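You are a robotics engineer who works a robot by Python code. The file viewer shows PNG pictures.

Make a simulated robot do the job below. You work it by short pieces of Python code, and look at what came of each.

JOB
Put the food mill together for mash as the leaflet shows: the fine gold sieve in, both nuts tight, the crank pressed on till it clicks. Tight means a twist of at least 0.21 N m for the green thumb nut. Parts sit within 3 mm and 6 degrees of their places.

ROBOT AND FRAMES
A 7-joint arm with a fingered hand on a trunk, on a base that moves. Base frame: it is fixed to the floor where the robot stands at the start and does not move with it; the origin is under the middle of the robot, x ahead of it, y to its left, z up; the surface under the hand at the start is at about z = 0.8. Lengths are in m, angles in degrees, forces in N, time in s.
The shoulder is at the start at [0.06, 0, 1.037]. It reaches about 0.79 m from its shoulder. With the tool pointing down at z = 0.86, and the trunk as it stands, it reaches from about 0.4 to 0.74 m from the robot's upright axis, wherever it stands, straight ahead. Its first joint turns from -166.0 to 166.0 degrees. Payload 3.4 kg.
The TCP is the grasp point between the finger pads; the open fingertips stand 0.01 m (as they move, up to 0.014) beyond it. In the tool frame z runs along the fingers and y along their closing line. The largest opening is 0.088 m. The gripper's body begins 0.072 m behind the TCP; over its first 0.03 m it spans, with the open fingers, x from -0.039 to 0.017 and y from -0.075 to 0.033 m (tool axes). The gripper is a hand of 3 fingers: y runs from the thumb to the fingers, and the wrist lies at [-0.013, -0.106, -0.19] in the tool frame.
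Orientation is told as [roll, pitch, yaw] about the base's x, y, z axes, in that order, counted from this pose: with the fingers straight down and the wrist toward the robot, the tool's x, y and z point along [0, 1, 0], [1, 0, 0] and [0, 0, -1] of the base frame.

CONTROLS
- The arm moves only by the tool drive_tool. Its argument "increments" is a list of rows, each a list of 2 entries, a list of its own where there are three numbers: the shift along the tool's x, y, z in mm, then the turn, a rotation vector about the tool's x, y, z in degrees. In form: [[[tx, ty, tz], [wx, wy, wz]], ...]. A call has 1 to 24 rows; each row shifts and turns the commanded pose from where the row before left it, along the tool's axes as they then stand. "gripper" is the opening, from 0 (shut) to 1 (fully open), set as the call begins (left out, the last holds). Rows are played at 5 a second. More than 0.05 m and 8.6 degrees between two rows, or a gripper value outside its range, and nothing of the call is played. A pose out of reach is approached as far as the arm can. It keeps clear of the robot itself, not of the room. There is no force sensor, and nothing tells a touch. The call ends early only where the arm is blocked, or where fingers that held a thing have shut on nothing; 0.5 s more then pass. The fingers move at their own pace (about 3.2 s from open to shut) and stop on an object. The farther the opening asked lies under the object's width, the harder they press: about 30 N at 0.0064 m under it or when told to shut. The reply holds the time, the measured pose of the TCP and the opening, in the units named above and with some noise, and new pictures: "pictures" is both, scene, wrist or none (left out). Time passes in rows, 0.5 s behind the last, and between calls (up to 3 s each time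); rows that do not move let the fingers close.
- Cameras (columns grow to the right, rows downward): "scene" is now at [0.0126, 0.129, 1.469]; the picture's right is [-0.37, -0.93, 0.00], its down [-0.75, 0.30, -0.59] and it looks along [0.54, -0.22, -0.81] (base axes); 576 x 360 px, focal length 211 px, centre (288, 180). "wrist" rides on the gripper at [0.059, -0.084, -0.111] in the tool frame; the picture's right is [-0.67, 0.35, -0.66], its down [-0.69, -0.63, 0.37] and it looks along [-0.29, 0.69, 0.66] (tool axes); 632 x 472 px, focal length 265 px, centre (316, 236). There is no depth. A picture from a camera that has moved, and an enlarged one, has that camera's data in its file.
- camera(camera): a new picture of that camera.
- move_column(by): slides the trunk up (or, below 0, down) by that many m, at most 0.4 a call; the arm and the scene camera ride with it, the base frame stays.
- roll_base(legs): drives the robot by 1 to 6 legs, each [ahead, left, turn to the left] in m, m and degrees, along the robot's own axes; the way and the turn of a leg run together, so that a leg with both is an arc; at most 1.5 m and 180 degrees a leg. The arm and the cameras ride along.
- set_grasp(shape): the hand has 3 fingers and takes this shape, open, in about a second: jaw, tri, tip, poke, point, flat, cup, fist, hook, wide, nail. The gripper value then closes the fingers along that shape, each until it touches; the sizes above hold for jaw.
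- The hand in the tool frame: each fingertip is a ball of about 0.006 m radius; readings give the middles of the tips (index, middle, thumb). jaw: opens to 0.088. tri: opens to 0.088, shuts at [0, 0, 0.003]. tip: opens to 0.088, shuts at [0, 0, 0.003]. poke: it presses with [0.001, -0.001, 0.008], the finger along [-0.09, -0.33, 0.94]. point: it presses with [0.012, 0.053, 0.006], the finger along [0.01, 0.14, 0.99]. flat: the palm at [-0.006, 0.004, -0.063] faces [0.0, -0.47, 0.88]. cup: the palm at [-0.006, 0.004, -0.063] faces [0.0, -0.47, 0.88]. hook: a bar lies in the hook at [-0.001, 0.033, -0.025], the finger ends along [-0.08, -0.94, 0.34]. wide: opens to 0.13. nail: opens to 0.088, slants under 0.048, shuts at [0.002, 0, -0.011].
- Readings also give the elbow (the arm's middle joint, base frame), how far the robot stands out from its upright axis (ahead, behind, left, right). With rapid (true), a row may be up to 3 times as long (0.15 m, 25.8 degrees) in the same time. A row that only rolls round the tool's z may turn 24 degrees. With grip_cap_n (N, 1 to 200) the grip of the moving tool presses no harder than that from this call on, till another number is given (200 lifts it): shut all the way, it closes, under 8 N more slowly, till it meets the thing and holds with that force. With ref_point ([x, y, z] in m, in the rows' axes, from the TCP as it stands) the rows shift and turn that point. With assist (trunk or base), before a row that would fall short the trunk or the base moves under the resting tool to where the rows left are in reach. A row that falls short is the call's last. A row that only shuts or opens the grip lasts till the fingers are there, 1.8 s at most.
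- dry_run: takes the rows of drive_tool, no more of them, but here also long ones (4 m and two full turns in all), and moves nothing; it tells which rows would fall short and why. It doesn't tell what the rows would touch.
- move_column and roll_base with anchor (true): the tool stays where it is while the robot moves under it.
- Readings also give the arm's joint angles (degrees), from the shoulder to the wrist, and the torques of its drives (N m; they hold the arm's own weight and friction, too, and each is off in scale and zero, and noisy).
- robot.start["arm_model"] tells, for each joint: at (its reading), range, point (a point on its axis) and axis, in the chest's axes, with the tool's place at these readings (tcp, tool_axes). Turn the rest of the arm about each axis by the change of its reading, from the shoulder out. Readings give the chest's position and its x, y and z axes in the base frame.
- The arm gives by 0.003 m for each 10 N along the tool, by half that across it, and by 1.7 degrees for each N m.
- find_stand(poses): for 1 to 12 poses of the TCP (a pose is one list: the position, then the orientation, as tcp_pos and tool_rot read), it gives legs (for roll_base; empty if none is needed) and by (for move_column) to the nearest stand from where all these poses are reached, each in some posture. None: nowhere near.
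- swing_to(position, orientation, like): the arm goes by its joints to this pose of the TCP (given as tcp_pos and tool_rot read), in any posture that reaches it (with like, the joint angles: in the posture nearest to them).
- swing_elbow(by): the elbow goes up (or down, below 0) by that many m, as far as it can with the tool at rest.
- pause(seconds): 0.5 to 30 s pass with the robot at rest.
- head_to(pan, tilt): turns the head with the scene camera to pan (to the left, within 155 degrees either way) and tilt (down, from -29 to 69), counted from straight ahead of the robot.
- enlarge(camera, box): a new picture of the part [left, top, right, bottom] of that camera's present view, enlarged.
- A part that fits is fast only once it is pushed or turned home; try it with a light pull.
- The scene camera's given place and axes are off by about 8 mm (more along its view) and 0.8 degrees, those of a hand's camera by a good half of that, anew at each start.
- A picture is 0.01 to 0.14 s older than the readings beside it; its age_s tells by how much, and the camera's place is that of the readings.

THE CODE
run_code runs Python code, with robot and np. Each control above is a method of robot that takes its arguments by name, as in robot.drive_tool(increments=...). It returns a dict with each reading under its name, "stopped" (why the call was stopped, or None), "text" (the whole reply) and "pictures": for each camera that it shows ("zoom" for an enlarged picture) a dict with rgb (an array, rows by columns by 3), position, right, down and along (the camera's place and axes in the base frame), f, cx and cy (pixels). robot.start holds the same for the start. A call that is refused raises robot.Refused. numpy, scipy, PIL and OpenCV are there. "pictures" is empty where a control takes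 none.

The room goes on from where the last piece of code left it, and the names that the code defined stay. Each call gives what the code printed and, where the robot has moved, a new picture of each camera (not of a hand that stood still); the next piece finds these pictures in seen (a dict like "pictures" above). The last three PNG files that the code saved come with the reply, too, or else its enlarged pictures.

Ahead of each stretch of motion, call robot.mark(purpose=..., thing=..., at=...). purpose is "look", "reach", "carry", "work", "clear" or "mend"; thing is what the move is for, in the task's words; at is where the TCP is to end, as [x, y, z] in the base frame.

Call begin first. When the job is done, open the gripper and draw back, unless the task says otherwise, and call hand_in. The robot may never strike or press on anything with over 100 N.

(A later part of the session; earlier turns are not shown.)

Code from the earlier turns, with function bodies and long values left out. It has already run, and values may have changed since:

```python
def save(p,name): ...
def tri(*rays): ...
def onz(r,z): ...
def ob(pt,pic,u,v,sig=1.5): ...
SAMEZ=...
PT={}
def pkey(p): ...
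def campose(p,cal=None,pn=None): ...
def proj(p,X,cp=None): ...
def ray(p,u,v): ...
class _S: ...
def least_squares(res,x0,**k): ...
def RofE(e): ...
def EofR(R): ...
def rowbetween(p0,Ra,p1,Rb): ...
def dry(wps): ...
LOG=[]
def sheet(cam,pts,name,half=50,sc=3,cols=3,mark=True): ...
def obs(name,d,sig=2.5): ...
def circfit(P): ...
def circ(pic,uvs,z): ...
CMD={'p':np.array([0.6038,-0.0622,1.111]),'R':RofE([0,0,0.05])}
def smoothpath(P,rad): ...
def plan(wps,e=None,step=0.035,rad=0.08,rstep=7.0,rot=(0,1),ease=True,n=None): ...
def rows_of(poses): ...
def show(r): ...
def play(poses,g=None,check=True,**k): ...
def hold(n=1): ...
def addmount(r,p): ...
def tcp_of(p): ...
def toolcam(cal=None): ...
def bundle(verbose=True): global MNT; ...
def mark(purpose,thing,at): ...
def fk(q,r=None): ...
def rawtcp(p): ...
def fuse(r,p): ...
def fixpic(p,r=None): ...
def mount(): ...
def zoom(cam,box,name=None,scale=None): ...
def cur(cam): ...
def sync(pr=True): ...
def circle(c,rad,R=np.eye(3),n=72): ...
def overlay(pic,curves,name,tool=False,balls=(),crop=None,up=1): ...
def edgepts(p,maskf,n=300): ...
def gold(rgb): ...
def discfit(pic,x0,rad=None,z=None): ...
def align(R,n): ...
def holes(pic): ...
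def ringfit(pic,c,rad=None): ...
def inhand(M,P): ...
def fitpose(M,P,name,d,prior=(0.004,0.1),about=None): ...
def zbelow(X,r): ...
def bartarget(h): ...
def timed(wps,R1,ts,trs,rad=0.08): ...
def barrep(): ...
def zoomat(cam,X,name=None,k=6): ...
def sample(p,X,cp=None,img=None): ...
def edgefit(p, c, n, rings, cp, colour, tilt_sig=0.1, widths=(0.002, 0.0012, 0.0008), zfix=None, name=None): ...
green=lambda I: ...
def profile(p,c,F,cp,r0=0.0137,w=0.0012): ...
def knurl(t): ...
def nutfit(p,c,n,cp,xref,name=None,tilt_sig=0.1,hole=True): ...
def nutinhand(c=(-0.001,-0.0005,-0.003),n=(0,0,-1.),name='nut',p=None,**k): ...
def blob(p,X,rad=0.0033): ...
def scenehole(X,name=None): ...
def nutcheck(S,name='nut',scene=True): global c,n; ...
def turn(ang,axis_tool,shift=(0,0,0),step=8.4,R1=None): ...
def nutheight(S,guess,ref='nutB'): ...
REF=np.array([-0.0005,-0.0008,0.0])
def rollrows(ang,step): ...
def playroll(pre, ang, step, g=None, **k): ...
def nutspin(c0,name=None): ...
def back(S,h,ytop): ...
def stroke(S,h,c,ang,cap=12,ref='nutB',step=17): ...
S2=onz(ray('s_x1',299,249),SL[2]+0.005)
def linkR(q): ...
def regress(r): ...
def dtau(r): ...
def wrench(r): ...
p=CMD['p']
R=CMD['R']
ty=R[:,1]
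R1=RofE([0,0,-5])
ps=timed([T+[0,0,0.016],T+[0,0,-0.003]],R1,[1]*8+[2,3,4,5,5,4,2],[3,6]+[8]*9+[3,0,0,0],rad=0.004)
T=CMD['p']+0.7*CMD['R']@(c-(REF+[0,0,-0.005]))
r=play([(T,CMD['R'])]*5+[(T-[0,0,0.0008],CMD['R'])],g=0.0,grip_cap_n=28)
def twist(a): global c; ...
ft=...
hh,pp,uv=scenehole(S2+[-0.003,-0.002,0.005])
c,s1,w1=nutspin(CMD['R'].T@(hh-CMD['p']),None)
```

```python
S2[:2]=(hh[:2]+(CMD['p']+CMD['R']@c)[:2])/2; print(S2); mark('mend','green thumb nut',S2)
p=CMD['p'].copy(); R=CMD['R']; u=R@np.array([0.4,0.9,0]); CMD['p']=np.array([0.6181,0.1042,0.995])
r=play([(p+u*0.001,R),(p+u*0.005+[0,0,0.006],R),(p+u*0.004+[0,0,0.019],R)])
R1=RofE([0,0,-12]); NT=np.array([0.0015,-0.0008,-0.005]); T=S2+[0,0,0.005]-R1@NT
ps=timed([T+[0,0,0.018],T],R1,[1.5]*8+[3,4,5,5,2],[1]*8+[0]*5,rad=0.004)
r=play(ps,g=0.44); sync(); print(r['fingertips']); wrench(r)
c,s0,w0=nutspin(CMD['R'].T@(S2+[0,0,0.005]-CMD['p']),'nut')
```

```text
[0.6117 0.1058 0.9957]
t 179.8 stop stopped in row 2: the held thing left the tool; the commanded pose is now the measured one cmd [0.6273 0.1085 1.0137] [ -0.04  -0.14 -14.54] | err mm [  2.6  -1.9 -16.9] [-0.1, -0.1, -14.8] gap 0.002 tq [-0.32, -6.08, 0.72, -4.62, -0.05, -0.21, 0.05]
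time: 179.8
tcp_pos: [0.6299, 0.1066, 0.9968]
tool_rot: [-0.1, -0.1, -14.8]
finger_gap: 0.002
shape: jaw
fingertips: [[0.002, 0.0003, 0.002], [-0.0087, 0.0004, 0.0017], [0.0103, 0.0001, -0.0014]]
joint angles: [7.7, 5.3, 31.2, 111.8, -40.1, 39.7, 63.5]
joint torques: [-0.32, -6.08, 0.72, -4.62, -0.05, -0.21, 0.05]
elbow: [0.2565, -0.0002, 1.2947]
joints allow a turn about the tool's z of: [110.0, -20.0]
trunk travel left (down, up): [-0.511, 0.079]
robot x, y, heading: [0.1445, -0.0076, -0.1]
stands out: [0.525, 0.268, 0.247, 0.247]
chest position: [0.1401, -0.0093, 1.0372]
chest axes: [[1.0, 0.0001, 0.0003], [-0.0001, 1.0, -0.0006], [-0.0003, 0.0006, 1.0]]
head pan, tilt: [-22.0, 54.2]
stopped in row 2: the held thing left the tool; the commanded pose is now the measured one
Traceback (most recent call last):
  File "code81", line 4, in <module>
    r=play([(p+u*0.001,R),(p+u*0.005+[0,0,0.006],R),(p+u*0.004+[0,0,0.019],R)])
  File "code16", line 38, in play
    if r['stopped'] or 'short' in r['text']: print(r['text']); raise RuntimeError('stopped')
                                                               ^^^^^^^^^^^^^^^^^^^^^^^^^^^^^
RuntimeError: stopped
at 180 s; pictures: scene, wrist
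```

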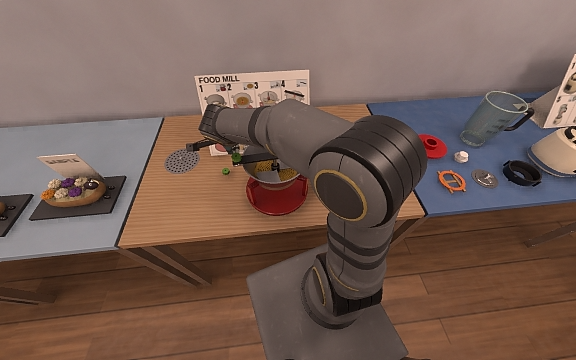

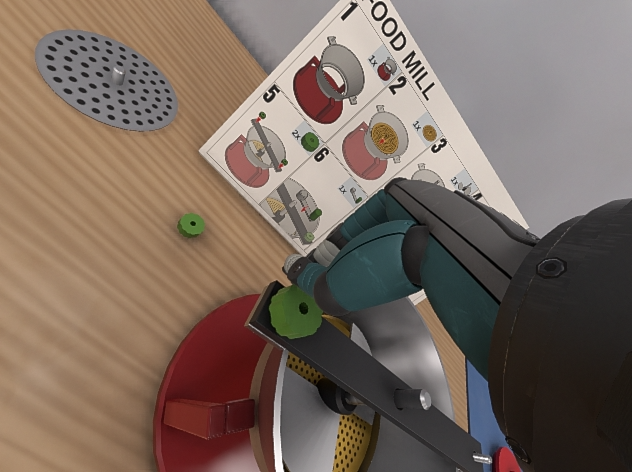

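```python
sync(); c,s0,w0=nutspin(CMD['R'].T@(S2+[0,0,0.005]-CMD['p'])); hh=scenehole(S2+[0,0,0.005])[0]; print(hh,CMD['p']+CMD['R']@c)
S2[:2]=(hh[:2]+(CMD['p']+CMD['R']@c)[:2])/2
p=CMD['p'].copy(); R=CMD['R']; T=S2+[0,0,0.005]-R1@NT
ps=timed([[p[0]+0.002,p[1],T[2]+0.019],T+[0,0,0.019],T],R1,[9,9]+[2.4]*7+[3,4,5,5,2],[0,0]+[1]*7+[0]*5,rad=0.003)
r=play(ps,g=0.44); sync(); print(r['fingertips']); wrench(r)
c,s0,w0=nutspin(CMD['R'].T@(S2+[0,0,0.005]-CMD['p']),'nut')
```

```text
sync [0.6292 0.1072 0.9971] [ -0.1   -0.04 -14.8 ] d [  2.   -1.3 -16.6] trio [[-0.6, 0.6, 0.2], [0.7, -0.6, -0.3], [-0.4, -0.4, 0.2]]
  nut in tool [ -6.3 -17.4  -3.1] spin 13.9 [(14, 58), (314, 160), (164, 165)] world spin 359.1 z 1.0002
[0.6117 0.1051 1.0007] [0.6108 0.1056 1.0002]
Traceback (most recent call last):
  File "code82", line 4, in <module>
    p=CMD['p'].copy(); R=CMD['R']; T=S2+[0,0,0.005]-R1@NT
                                                       ^^
NameError: name 'NT' is not defined
at 180 s; pictures: 705_zoom.png, 707_zoom.png
```

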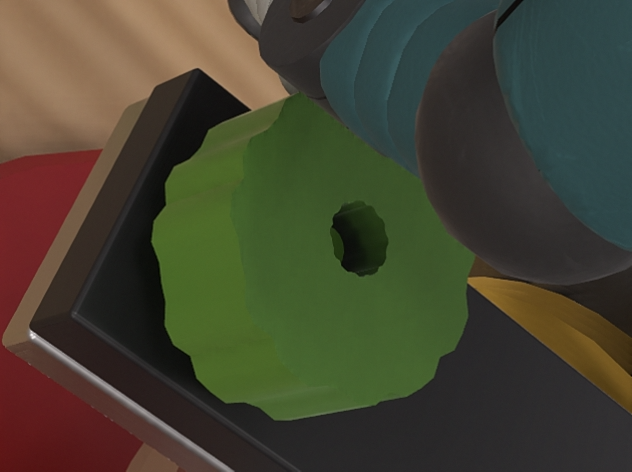

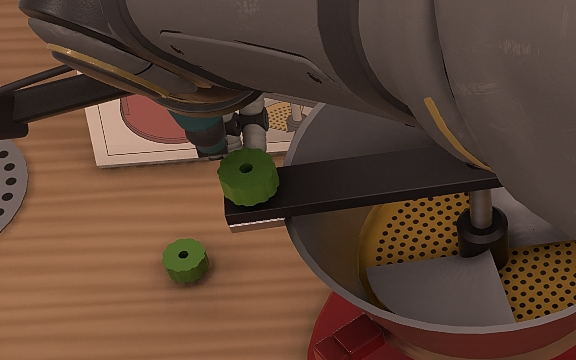

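```python
R1=RofE([0,0,-12]); NT=np.array([0.0015,-0.0008,-0.005])
p=CMD['p'].copy(); R=CMD['R']; T=S2+[0,0,0.005]-R1@NT
r=play([(p+[0.001,0,0.008],R),(p+[-0.002,0,0.017],R)])
ps=timed([T+[0,0,0.018],T],R1,[2.6]*6+[3,4,5,5,2],[1]*6+[0]*5,rad=0.003)
r=play(ps,g=0.44); sync(); print(r['fingertips']); wrench(r)
c,s0,w0=nutspin(CMD['R'].T@(S2+[0,0,0.005]-CMD['p']),'nut')
```

```text
t 180.9 stop None cmd [0.6272 0.1072 1.0141] [ -0.1   -0.04 -14.8 ] | err mm [0.4 0.2 0.3] [-0.1, -0.1, -14.8] gap 0.0001 tq [-0.24, -5.45, 0.22, -5.37, -0.26, -0.14, 0.0]
t 183.6 stop None cmd [0.6117 0.1037 0.9957] [  0.   0. -12.] | err mm [ 0.7  0.8 -0.7] [-0.2, -0.2, -12.1] gap 0.0377 tq [0.29, -4.98, -0.07, -4.84, -0.22, -0.3, 0.05]
sync [0.6118 0.104  0.9949] [ -0.18  -0.17 -12.14] d [ 0.1  0.3 -0.8] trio [[-0.4, -0.3, -0.1], [0.6, 0.5, 0.1], [-1.4, -1.2, 0.3]]
[[0.0051, 0.0254, 0.0042], [-0.0092, 0.0257, 0.0028], [0.0005, -0.026, 0.0029]]
  wrench by the tool (tool axes) F [0.2 1.1 1.5] Mz 0.034 +- 0.062
  nut in tool [ 2.  -0.1 -5.4] spin 11.2 [(11, 75), (161, 210), (311, 224)] world spin 359.1 z 1.0004
at 184 s; pictures: scene, wrist, nut.png
```

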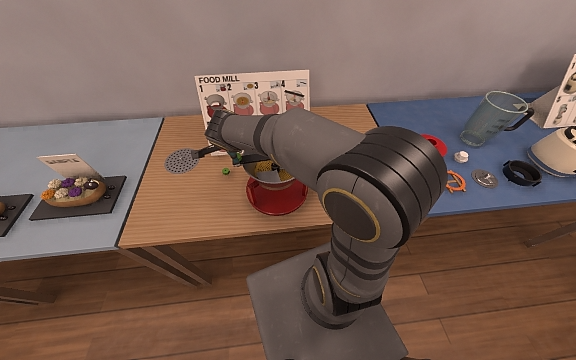

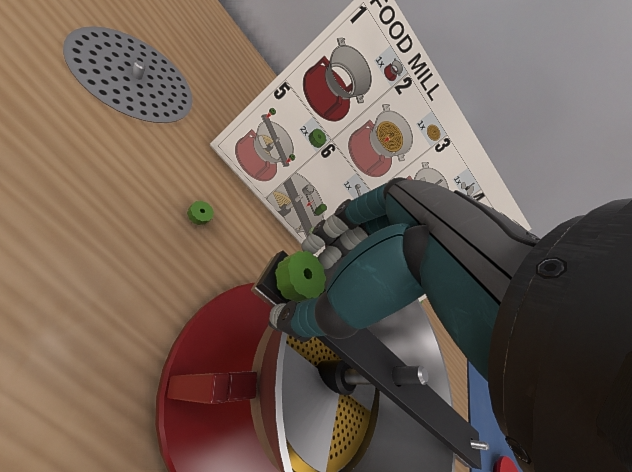

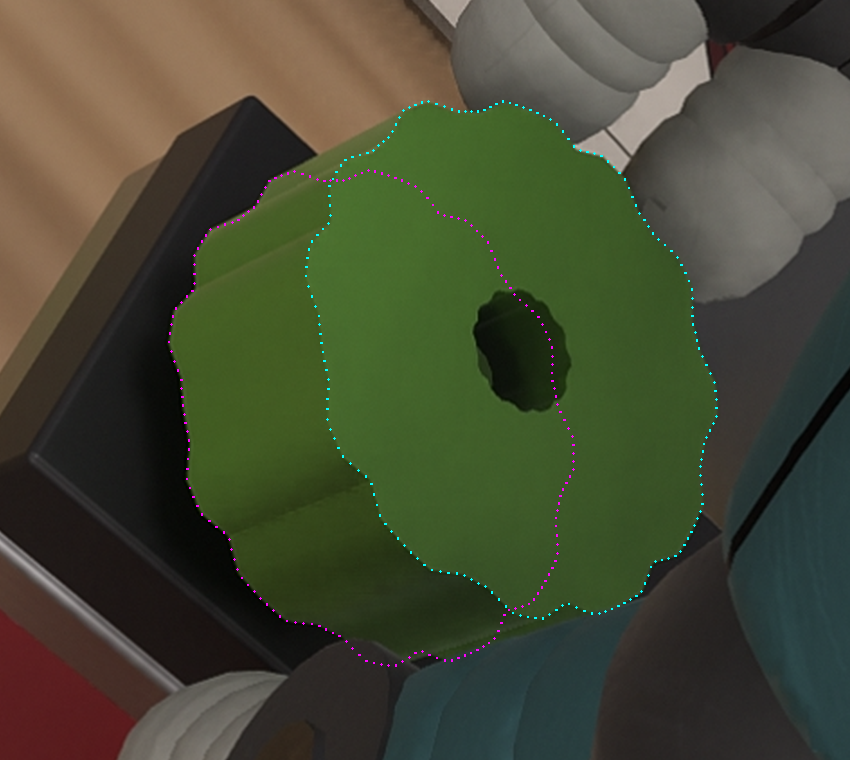

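```python
mark('work','green thumb nut',S2)
r=play(hold(5),g=0.14,grip_cap_n=22); sync(False); wrench(r); print(r['fingertips']); c,s0,w0=nutspin(c,'nut')
zoom('scene',[212,130,276,170],'s_g1')
```

```text
t 185.4 stop None cmd [0.6118 0.104  0.9949] [ -0.18  -0.17 -12.14] | err mm [-0.2 -0.1 -1.2] [-0.2, -0.2, -12.1] gap 0.0191 tq [0.35, -5.92, -0.28, -6.38, -0.39, -0.8, 0.09]
  wrench by the tool (tool axes) F [ 1.   3.1 -0.7] Mz 0.002 +- 0.062
[[0.0047, 0.0171, 0.0028], [-0.0092, 0.0132, 0.0025], [-0.0004, -0.0166, 0.0018]]
  nut in tool [ 2.4  0.5 -6.1] spin 11.3 [(11, 54), (311, 145), (221, 174)] world spin 359.1 z 1.0003
at 185 s; pictures: scene, wrist, nut.png, s_g1.png
```

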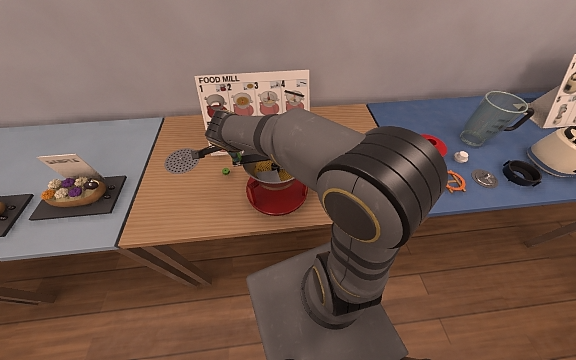

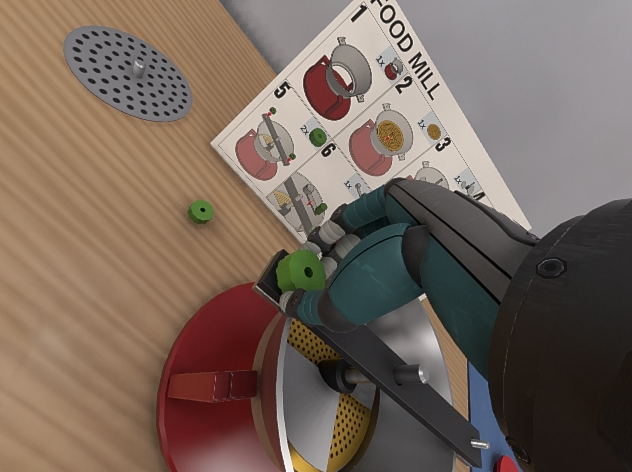

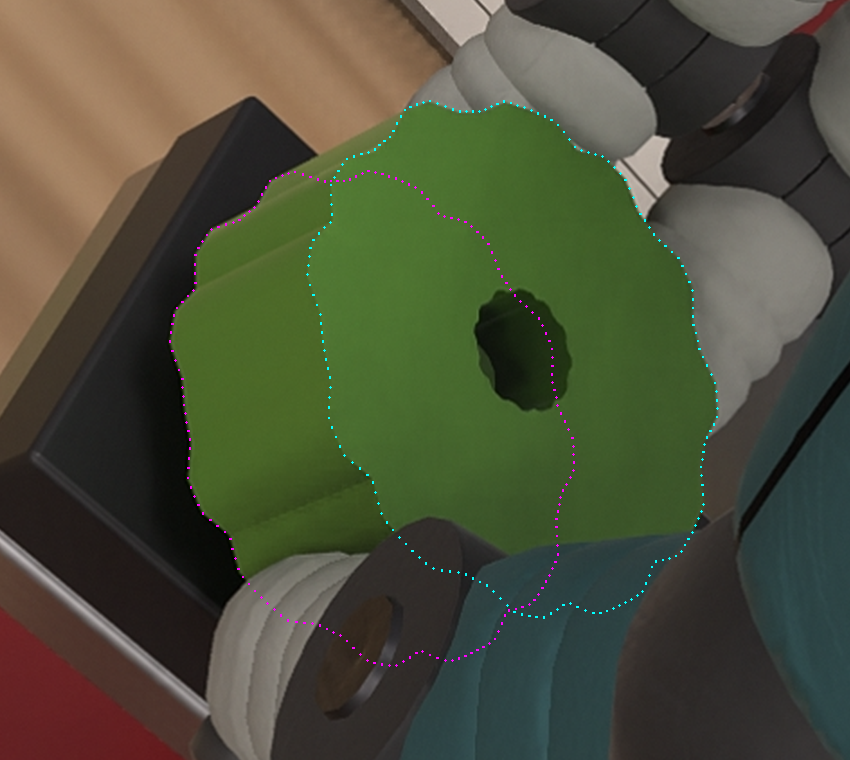

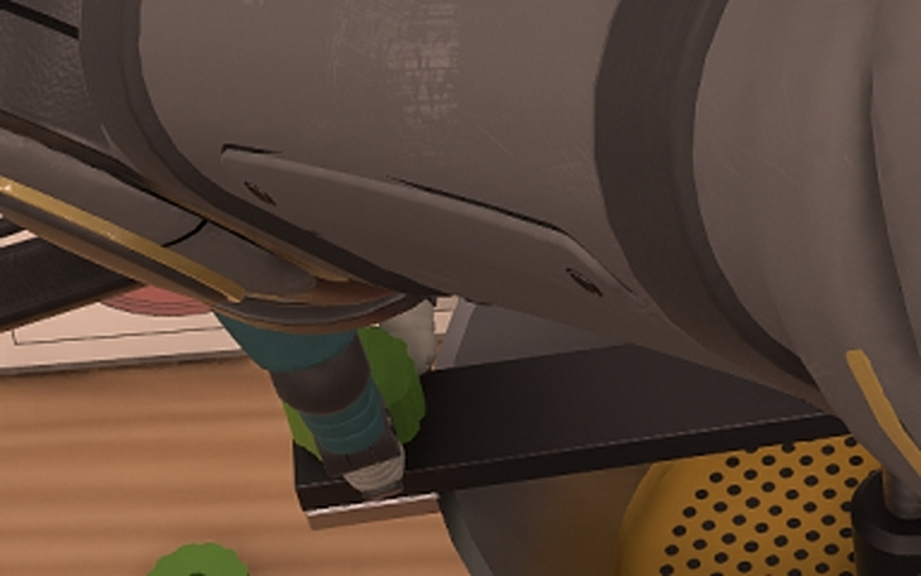

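```python
def twist(a,dx=0.0):
    global c
    r=play(turn(-a,[c[0],c[1],0],CMD['R'][:,0]*dx,step=5)); sync(False); w=wrench(r); print('  ',r['fingertips']); c,s,ws=nutspin(c,'nut')
    print('   torque about the nut',round(w[5]-(c[0]*w[1]-c[1]*w[0]),3)); return w,s,r['fingertips']
w,s,ft=twist(10,-0.001)
```

```text
t 186.5 stop None cmd [0.61   0.1026 0.9943] [ -0.24  -0.14 -22.11] | err mm [ 1.5  1.4 -0.4] [-0.4, -0.2, -21.6] gap 0.0186 tq [0.55, -7.18, -0.29, -6.91, -0.59, -0.42, 0.21]
  wrench by the tool (tool axes) F [ 0.6  1.8 -3.5] Mz 0.163 +- 0.061
   [[0.0061, 0.0174, 0.0026], [-0.0104, 0.0149, 0.0014], [-0.0021, -0.0155, 0.0022]]
  nut in tool [ 2.2  0.3 -5.8] spin 20.5 [(21, 83), (320, 199), (111, 210)] world spin 359.0 z 1.0
   torque about the nut 0.159
at 186 s; pictures: scene, wrist, nut.png
```

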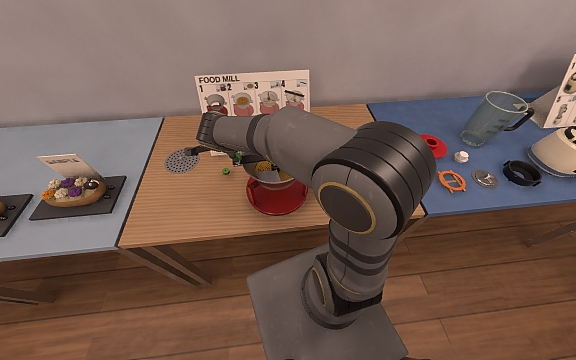

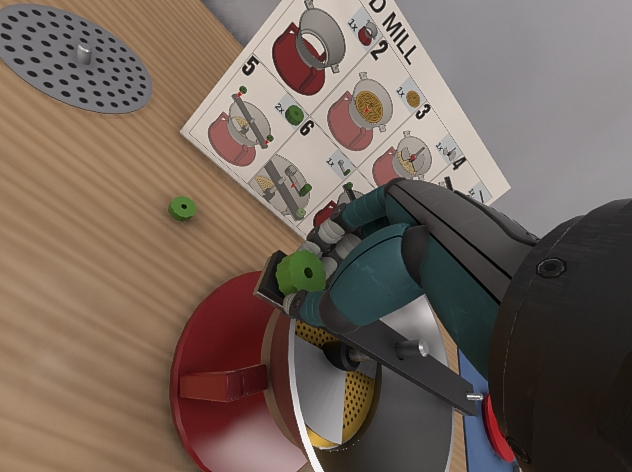

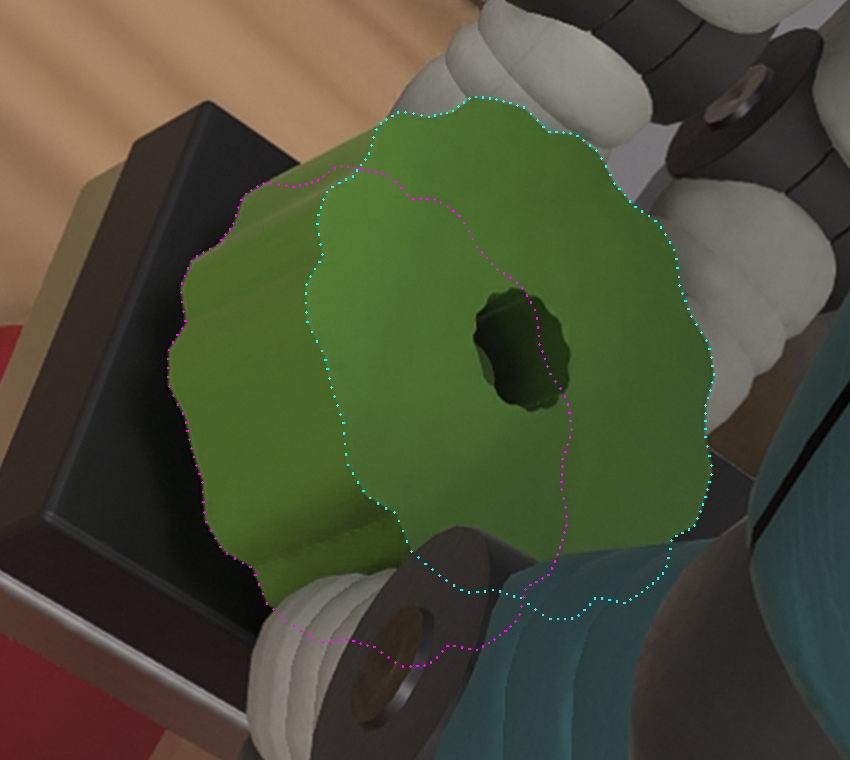

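```python
def twist(a,dx=0.0,dz=0.0,dy=0.0):
    global c
    r=play(turn(-a,[c[0],c[1],0],CMD['R']@np.array([dx,dy,dz]),step=5)); sync(False); w=wrench(r); print('  ',r['fingertips']); c,s,ws=nutspin(c,'nut')
    print('   torque about the nut',round(w[5]-(c[0]*w[1]-c[1]*w[0]),3)); return w,s,r['fingertips']
w,s,ft=twist(9,-0.002,0.0005,0.0)
```

```text
t 187.4 stop None cmd [0.6092 0.1027 0.9937] [ -0.3   -0.13 -30.57] | err mm [ 0.1 -2.2  1.5] [-0.3, -0.3, -30.5] gap 0.0181 tq [0.15, -6.55, 0.12, -7.09, -0.72, -0.52, 0.28]
  wrench by the tool (tool axes) F [ 2.6  2.6 -2.4] Mz 0.207 +- 0.06
   [[0.0061, 0.0155, 0.0025], [-0.0096, 0.0096, 0.0014], [-0.0021, -0.0155, 0.0022]]
  nut in tool [ 4.9  0.1 -6. ] spin 29.4 [(29, 47), (119, 170), (329, 174)] world spin 358.9 z 1.0008
   torque about the nut 0.195
at 187 s; pictures: scene, wrist, nut.png
```

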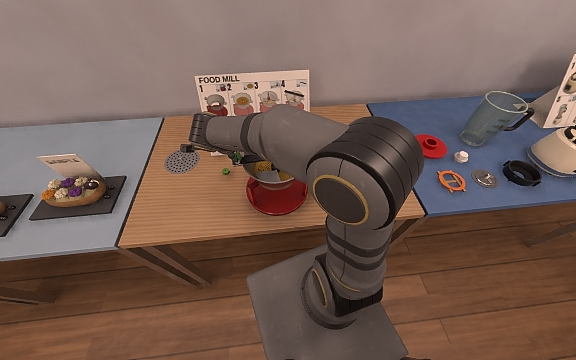

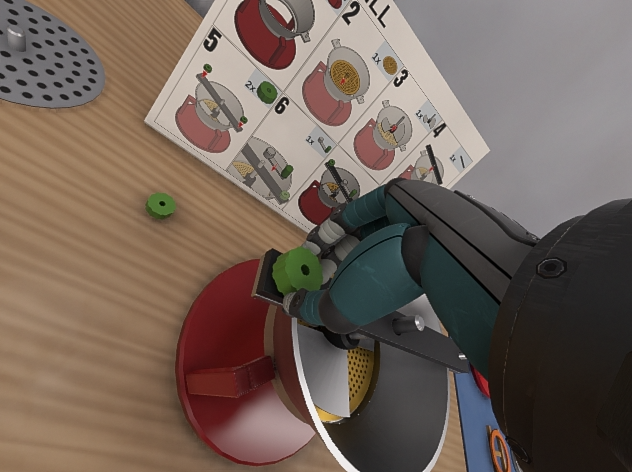

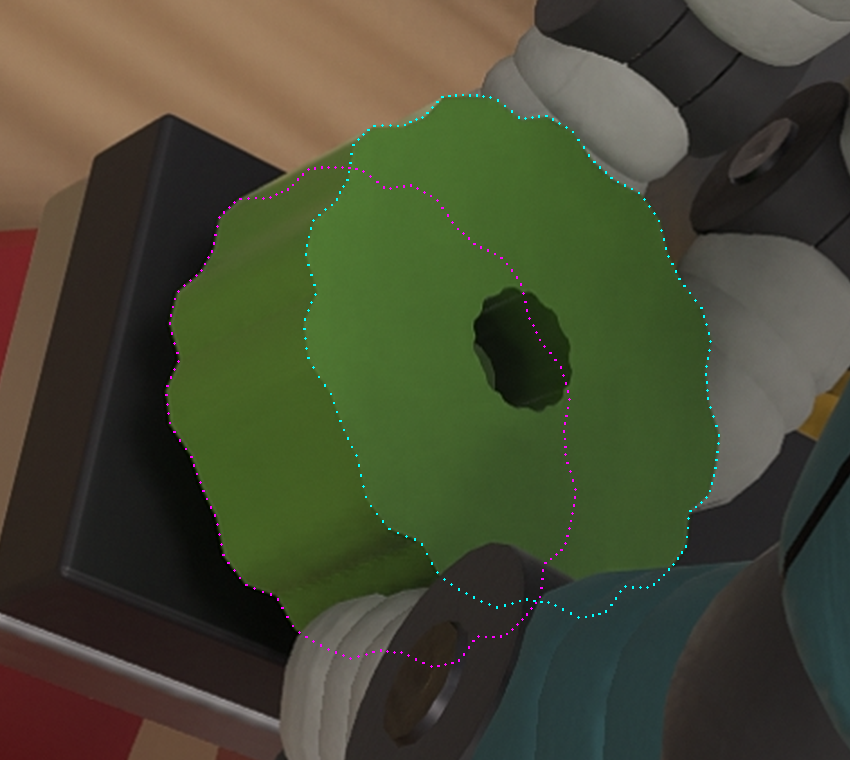

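```python
def twist(a,dx=0.0,dz=0.0,dy=0.0,**k):
    global c
    r=play(turn(-a,[c[0],c[1],0],CMD['R']@np.array([dx,dy,dz]),step=4),**k); sync(False); w=wrench(r); print('  ',r['fingertips']); c,s,ws=nutspin(c+[-dx,0,0],'nut')
    print('   torque about the nut',round(w[5]-(c[0]*w[1]-c[1]*w[0]),3)); return w,s,r['fingertips']
w,s,ft=twist(9,0.0022,0.0,-0.0005,g=0.1,grip_cap_n=30)
```

```text
t 188.6 stop None cmd [0.6092 0.104  0.9949] [ -0.3   -0.27 -39.48] | err mm [-1.4 -3.7  0. ] [-0.1, -0.2, -39.9] gap 0.0152 tq [-2.41, -7.28, 2.57, -9.86, -0.86, -2.95, 0.58]
  wrench by the tool (tool axes) F [14.5  3.3 -1.7] Mz 0.137 +- 0.06
   [[0.0027, 0.0161, 0.0032], [-0.008, 0.0065, 0.0001], [-0.0031, -0.0124, 0.0005]]
  nut in tool [ 8.2  0.6 -6.1] spin 38.4 [(38, 51), (188, 184), (338, 192)] world spin 358.5 z 1.0007
   torque about the nut 0.118
at 189 s; pictures: scene, wrist, nut.png
```

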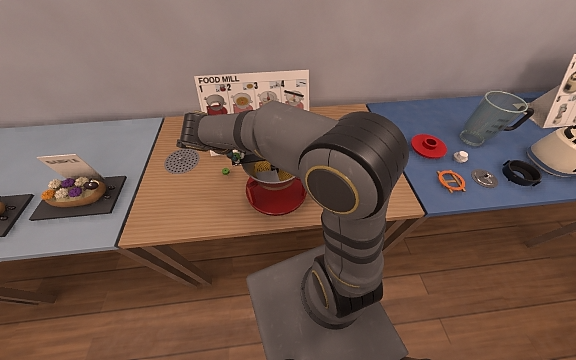

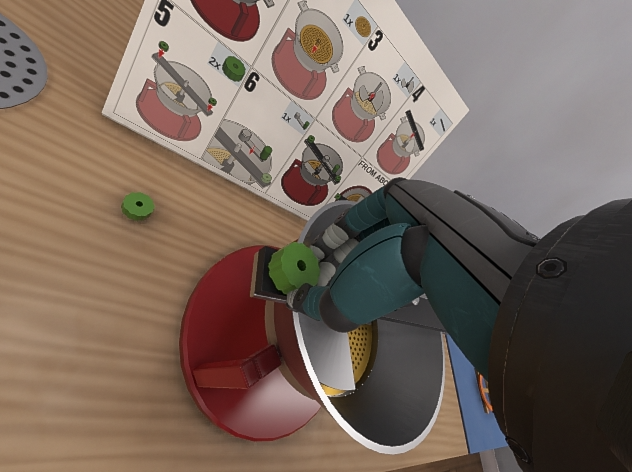

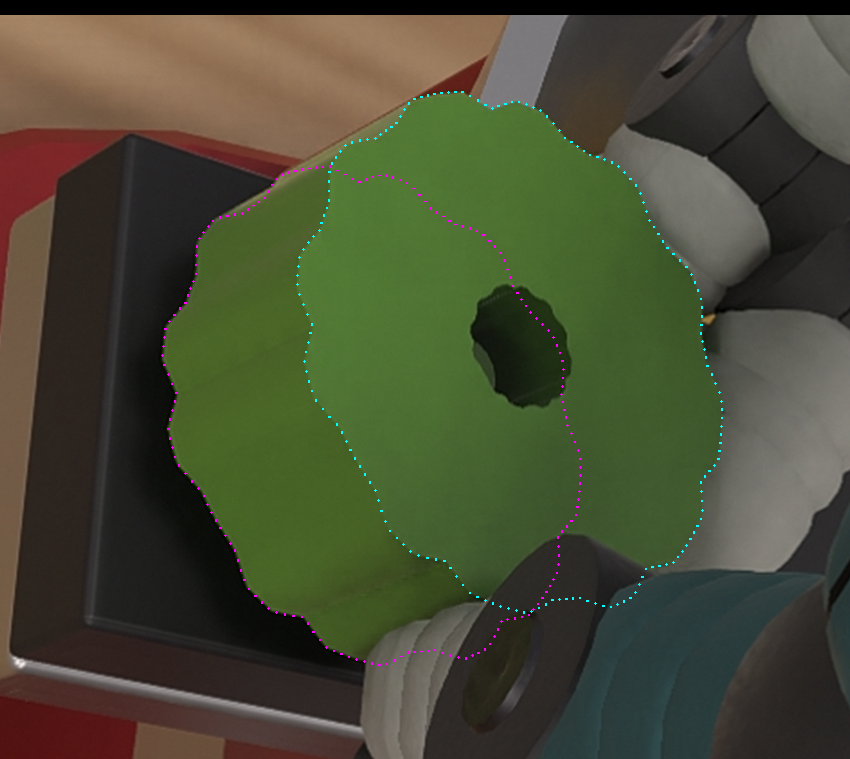

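```python
mark('clear','green thumb nut',S2+[0,0,0.04])
p=CMD['p'].copy()
r=play(hold(4)+plan([p+[0,0,0.04]],None,step=0.02),g=0.5,grip_cap_n=12); sync(); wrench(r)
c,s0,w0=nutspin(CMD['R'].T@(S2+[0,0,0.005]-CMD['p']),None)
print(CMD['p']+CMD['R']@c, scenehole(S2+[0,0,0.005])[0])
PT['shaft2']=np.array([0.590,-0.0065,1.005]); PT['studR2']=np.array([0.568,-0.119,0.9957]); PT['nutL2']=CMD['p']+CMD['R']@c
sheet('wrist',['nutL2','shaft2','studR2','nutB','leafBLi'],'w33',half=150,sc=1)
sheet('scene',['nutL2','shaft2','studR2','nutB','greypin'],'s33')
```

```text
t 191.5 stop None cmd [0.6075 0.1003 1.0347] [ -0.16  -0.09 -39.89] | err mm [1.8 2.7 1.6] [0.0, 0.0, -39.9] gap 0.0445 tq [0.11, -6.43, 0.27, -5.37, -0.29, 0.06, -0.01]
sync [0.6095 0.1034 1.0361] [  0.01   0.05 -39.88] d [2.  3.1 1.5] trio [[0.2, 0.4, -0.2], [-0.2, -0.4, 0.2], [0.0, -0.0, -0.0]]
  wrench by the tool (tool axes) F [-0.5 -0.7 -0.8] Mz 0.009 +- 0.06
  nut in tool [ 4.2  2.1 34.7] spin 38.6 [(39, 69), (189, 223), (339, 223)] world spin 358.7 z 1.0014
[0.6138 0.1053 1.0014] [0.6135 0.1058 1.0007]
w33 nutL2 [150.5 149.7]
w33 shaft2 [450.3 150.4]
w33 studR2 [749.7 149.6]
w33 nutB [150.1 449.6]
w33 leafBLi [449.9 450.4]
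s33 nutL2 [151.6 150.4]
s33 shaft2 [450.  151.4]
s33 studR2 [749.7 151.1]
s33 nutB [149.7 451.4]
s33 greypin [451.9 452.4]
at 191 s; pictures: scene, wrist, w33.png, s33.png
```

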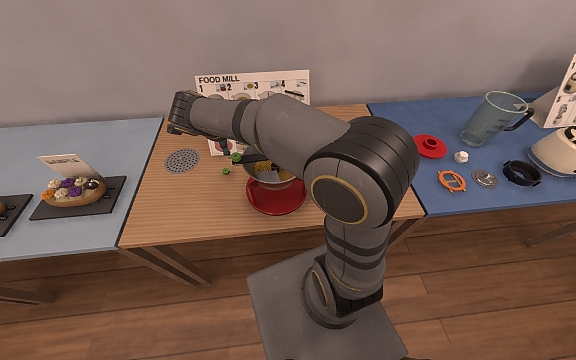

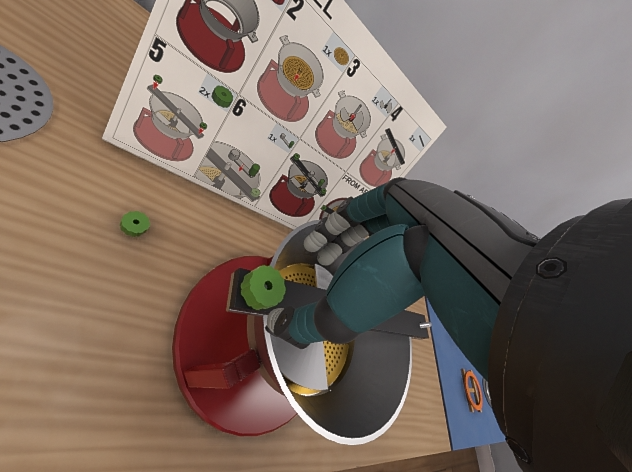

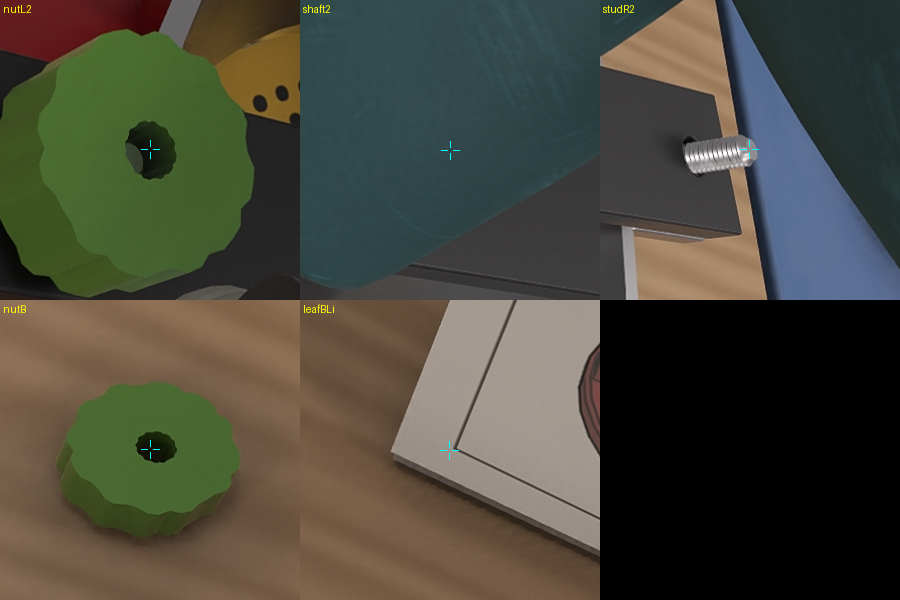

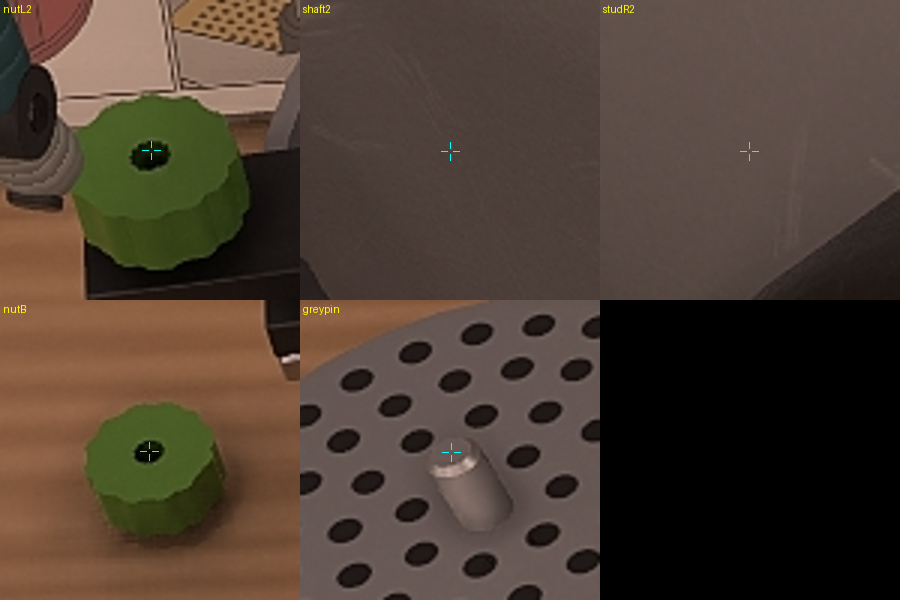

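```python
obs('w33',{'nutL2':(151,150),'studR2':(755,150,3),'nutB':(156,447),'leafBLi':(455,448)},1.2); obs('s33',{'nutL2':(150,155),'nutB':(149,452),'greypin':(453,453)},2)
SAMEZ[4].append('studR2'); bundle(['nutL2','studR2','nutB']); sync()
R=RofE([0,0,-50]); T=PT['nutB']-R@np.array([-0.0005,-0.0006,-0.004])
mark('reach','second green thumb nut',T)
r=play(plan([[T[0],T[1]+0.01,1.04],T+[0,0,0.02]],R,step=0.034,rad=0.07,rot=(0,0.7))); sync()
c,n=nutinhand(CMD['R'].T@(PT['nutB']-CMD['p']),name=None)
T=CMD['p']+CMD['R']@(c-np.array([-0.0005,-0.0006,-0.004])); T[2]=0.5*(T[2]+PT['nutB'][2]-0.004)+0.0005
r=play(plan([T],None,step=0.011),g=0.42); sync()
c,n=nutinhand(CMD['R'].T@(PT['nutB']-CMD['p']),name='nut0')
T=CMD['p']+0.8*CMD['R']@(c-np.array([-0.0005,-0.0006,-0.004]))
assert np.linalg.norm(T-CMD['p'])<0.003
r=play([(T,CMD['R'])]*5,g=0.0,grip_cap_n=12); sync(); print(r['fingertips'])
c,n=nutinhand()
```

```text
cost 38.8 263
{'scene': array([-0.0028,  0.0005,  0.0139,  0.006 , -0.0047, -0.0035]), 'wrist': array([ 0.0018,  0.0032, -0.0059, -0.0026,  0.0046, -0.0033])} [0.0009 0.001  0.0008 0.0012 0.0011 0.0008 0.0004 0.0003 0.0005 0.0009
 0.0008 0.0006]
nutB [0.7325 0.1549 0.8167] [0.0003 0.0003 0.0007]
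nutL2 [0.6134 0.1057 1.0009] [0.0005 0.0005 0.0009]
studR2 [ 0.5673 -0.1197  0.9957] [0.0007 0.002  0.0007]
sync [0.6092 0.1039 1.0357] [  0.01   0.08 -39.88] d [-0.3  0.6 -0.4] trio [[0.5, -0.2, 0.2], [0.1, -0.9, 0.6], [0.4, -0.6, 0.4]]
t 194.4 stop None cmd [0.7332 0.1547 0.8327] [  0.   0. -50.] | err mm [ 1.1 -0.9  0.6] [-0.3, -0.1, -50.0] gap 0.0445 tq [0.35, -11.87, 1.11, -4.23, -0.39, 0.06, 0.03]
sync [0.7336 0.154  0.8331] [ -0.32  -0.04 -50.  ] d [ 0.3 -0.8  0.4] trio [[-0.8, 0.3, -0.1], [0.7, -0.2, 0.2], [0.1, -0.9, -0.8]]
nut in tool mm [-0.22 -2.41 15.75] tilt [-0.3  0.1] spin 152.9 [(153, 57), (303, 152), (3, 184)] | world [0.7318 0.1556 0.8173] [-0. -0.] 102.9
t 195.3 stop None cmd [0.7325 0.1555 0.8135] [ -0.32  -0.04 -50.  ] | err mm [ 0.6  0.5 -0.9] [-0.3, -0.1, -50.0] gap 0.0378 tq [0.16, -12.07, 1.1, -4.35, -0.36, 0.09, 0.04]
sync [0.7324 0.1558 0.8127] [ -0.28  -0.04 -50.07] d [-0.1  0.3 -0.9] trio [[-1.1, -0.3, -0.7], [0.7, 0.2, -0.1], [0.4, -0.8, -0.1]]
nut in tool mm [-1.23 -0.25 -4.21] tilt [-0.3  0.1] spin 152.8 [(153, 80), (303, 157), (63, 166)] | world [0.7314 0.1552 0.8169] [ 0. -0.] 102.8
t 197.5 stop None cmd [0.7322 0.1552 0.8128] [ -0.28  -0.04 -50.07] | err mm [0.6 0.6 0.1] [-0.3, -0.1, -50.0] gap 0.0222 tq [0.29, -12.53, 1.29, -4.42, -0.35, 0.17, 0.02]
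sync [0.7323 0.1552 0.8129] [ -0.28  -0.05 -50.08] d [0.1 0.  0.1] trio [[-1.2, 0.0, -0.7], [0.5, 0.6, -0.0], [0.7, -1.1, 0.1]]
[[0.0046, 0.0165, 0.0033], [-0.009, 0.0153, 0.0026], [0.0013, -0.018, 0.0018]]
nut in tool mm [-0.29  0.13 -4.29] tilt [0.3 0.1] spin 149.1 [(149, 40), (299, 81), (59, 89)] | world [0.7322 0.1549 0.8172] [0.4 0.3] 99.0
at 198 s; pictures: scene, wrist, nut0.png, nut.png
```

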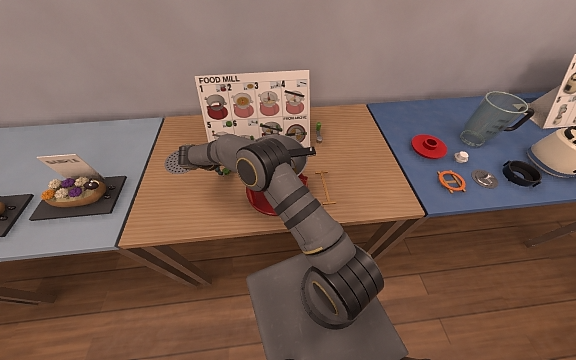

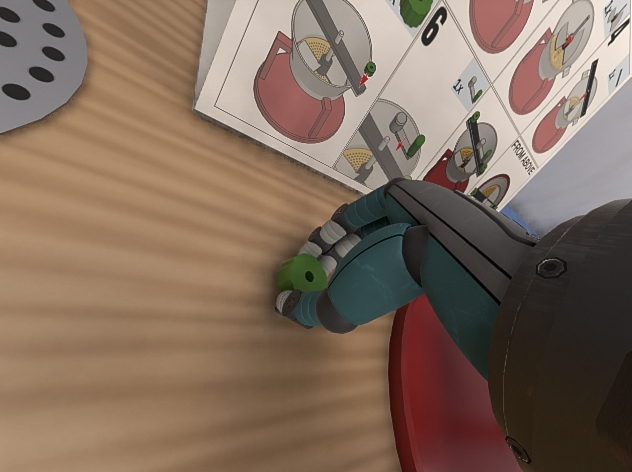

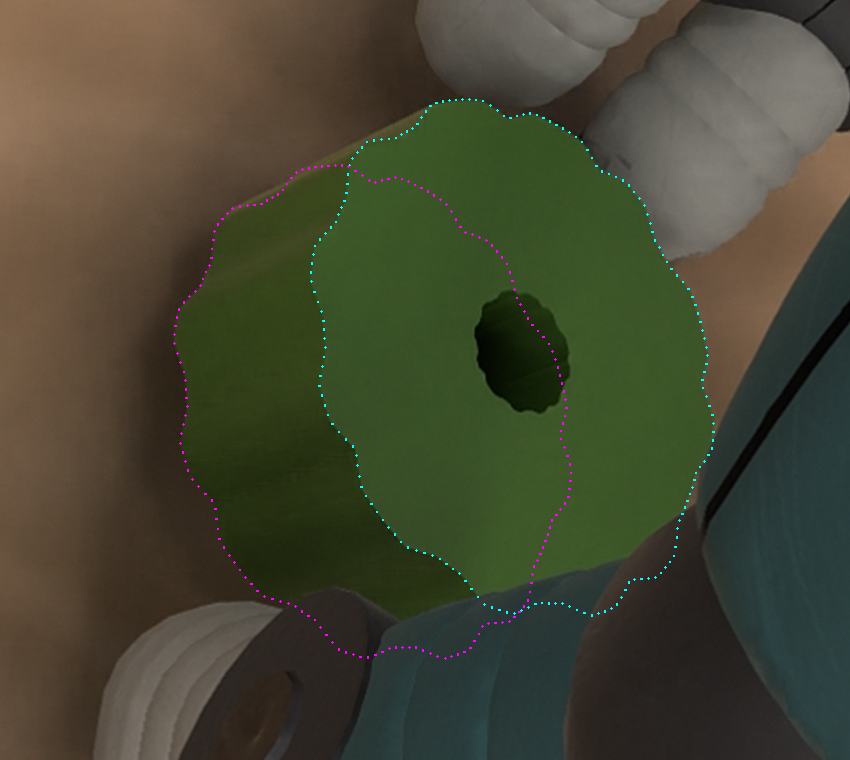

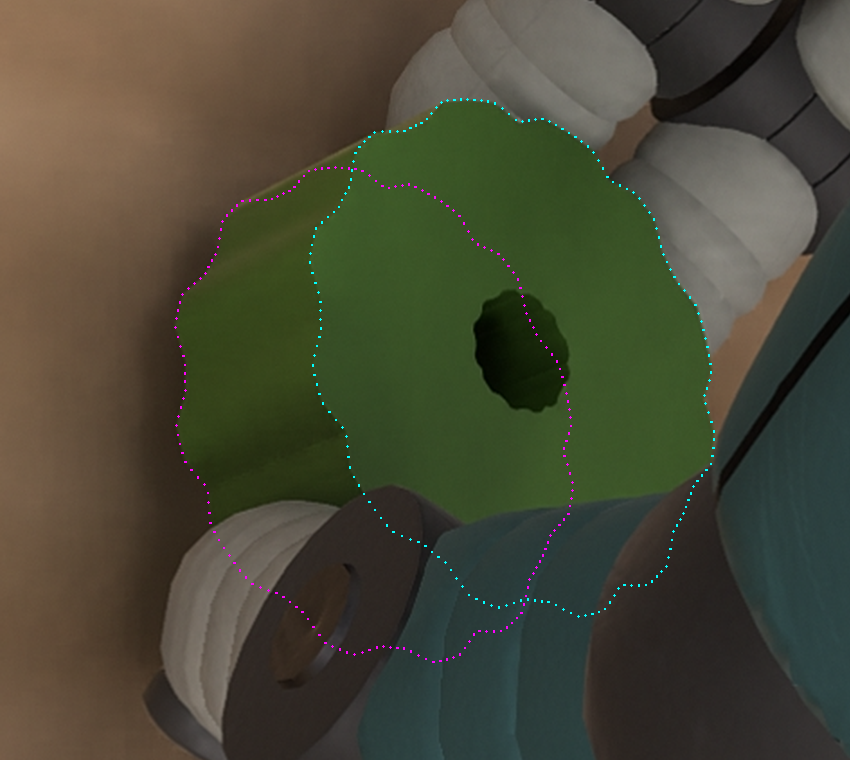

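```python
sheet('scene',['studR2','crankhub'],'s34')
SR=PT['studR2'].copy(); R=align(RofE([0,0,85]),-n); T=SR+[0,0,0.0168+0.008]-R@c; p=CMD['p']
mark('carry','second green thumb nut',T-[0,0,0.015])
ps=timed([[p[0],p[1],1.05],[T[0],T[1],1.05],T],R,[12,26,38,40,40,36,30,26,24,22,22,22,22,22,22,22,22,22,20,18,16,14,10,6],[0]*5+[2,6]+[8.3]*15+[5,2],rad=0.06)
r=play(ps); sync()
c,n=nutinhand(c,n,name=None); X=CMD['p']+CMD['R']@c
sheet('wrist',{'h3':X,**{k:PT[k] for k in ['shaft2','nutL2','greypin','leafBLi','crankhub']}},'w35',half=150,sc=1)
sheet('scene',{'h3':X,**{k:PT[k] for k in ['studR2','shaft2','nutL2','greypin','crankhub']}},'s35')
```

```text
s34 studR2 [150.6 151.3]
s34 crankhub [451.1 150. ]
t 203.5 stop None cmd [ 0.567  -0.1198  1.0162] [ 0.25 -0.09 85.  ] | err mm [-1.3  1.  -0.4] [0.3, -0.2, 85.1] gap 0.0227 tq [-0.12, -8.27, 1.74, -4.46, 0.5, 0.26, 0.06]
sync [ 0.5663 -0.1195  1.0158] [ 0.31 -0.19 85.05] d [-0.7  0.3 -0.4] trio [[0.5, -0.6, -0.1], [-0.6, 0.7, 0.0], [0.7, -0.1, 0.3]]
nut in tool mm [-0.62  0.35 -4.52] tilt [-0.3  1.1] spin 150.2 [(150, 48), (300, 112), (60, 119)] | world [ 0.567  -0.1192  1.0203] [0.7 0.9] 235.2
w35 h3 [150.2 150.3]
w35 shaft2 [450.3 150. ]
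w35 nutL2 [750.5 149.7]
w35 greypin [150.  449.9]
w35 leafBLi [449.5 450. ]
s35 h3 [151.2 150.1]
s35 studR2 [451.8 149.5]
s35 shaft2 [752.3 151.7]
s35 nutL2 [152.1 449.5]
s35 greypin [449.9 450.1]
s35 crankhub [751.6 452.4]
at 204 s; pictures: scene, wrist, s34.png, w35.png, s35.png
```

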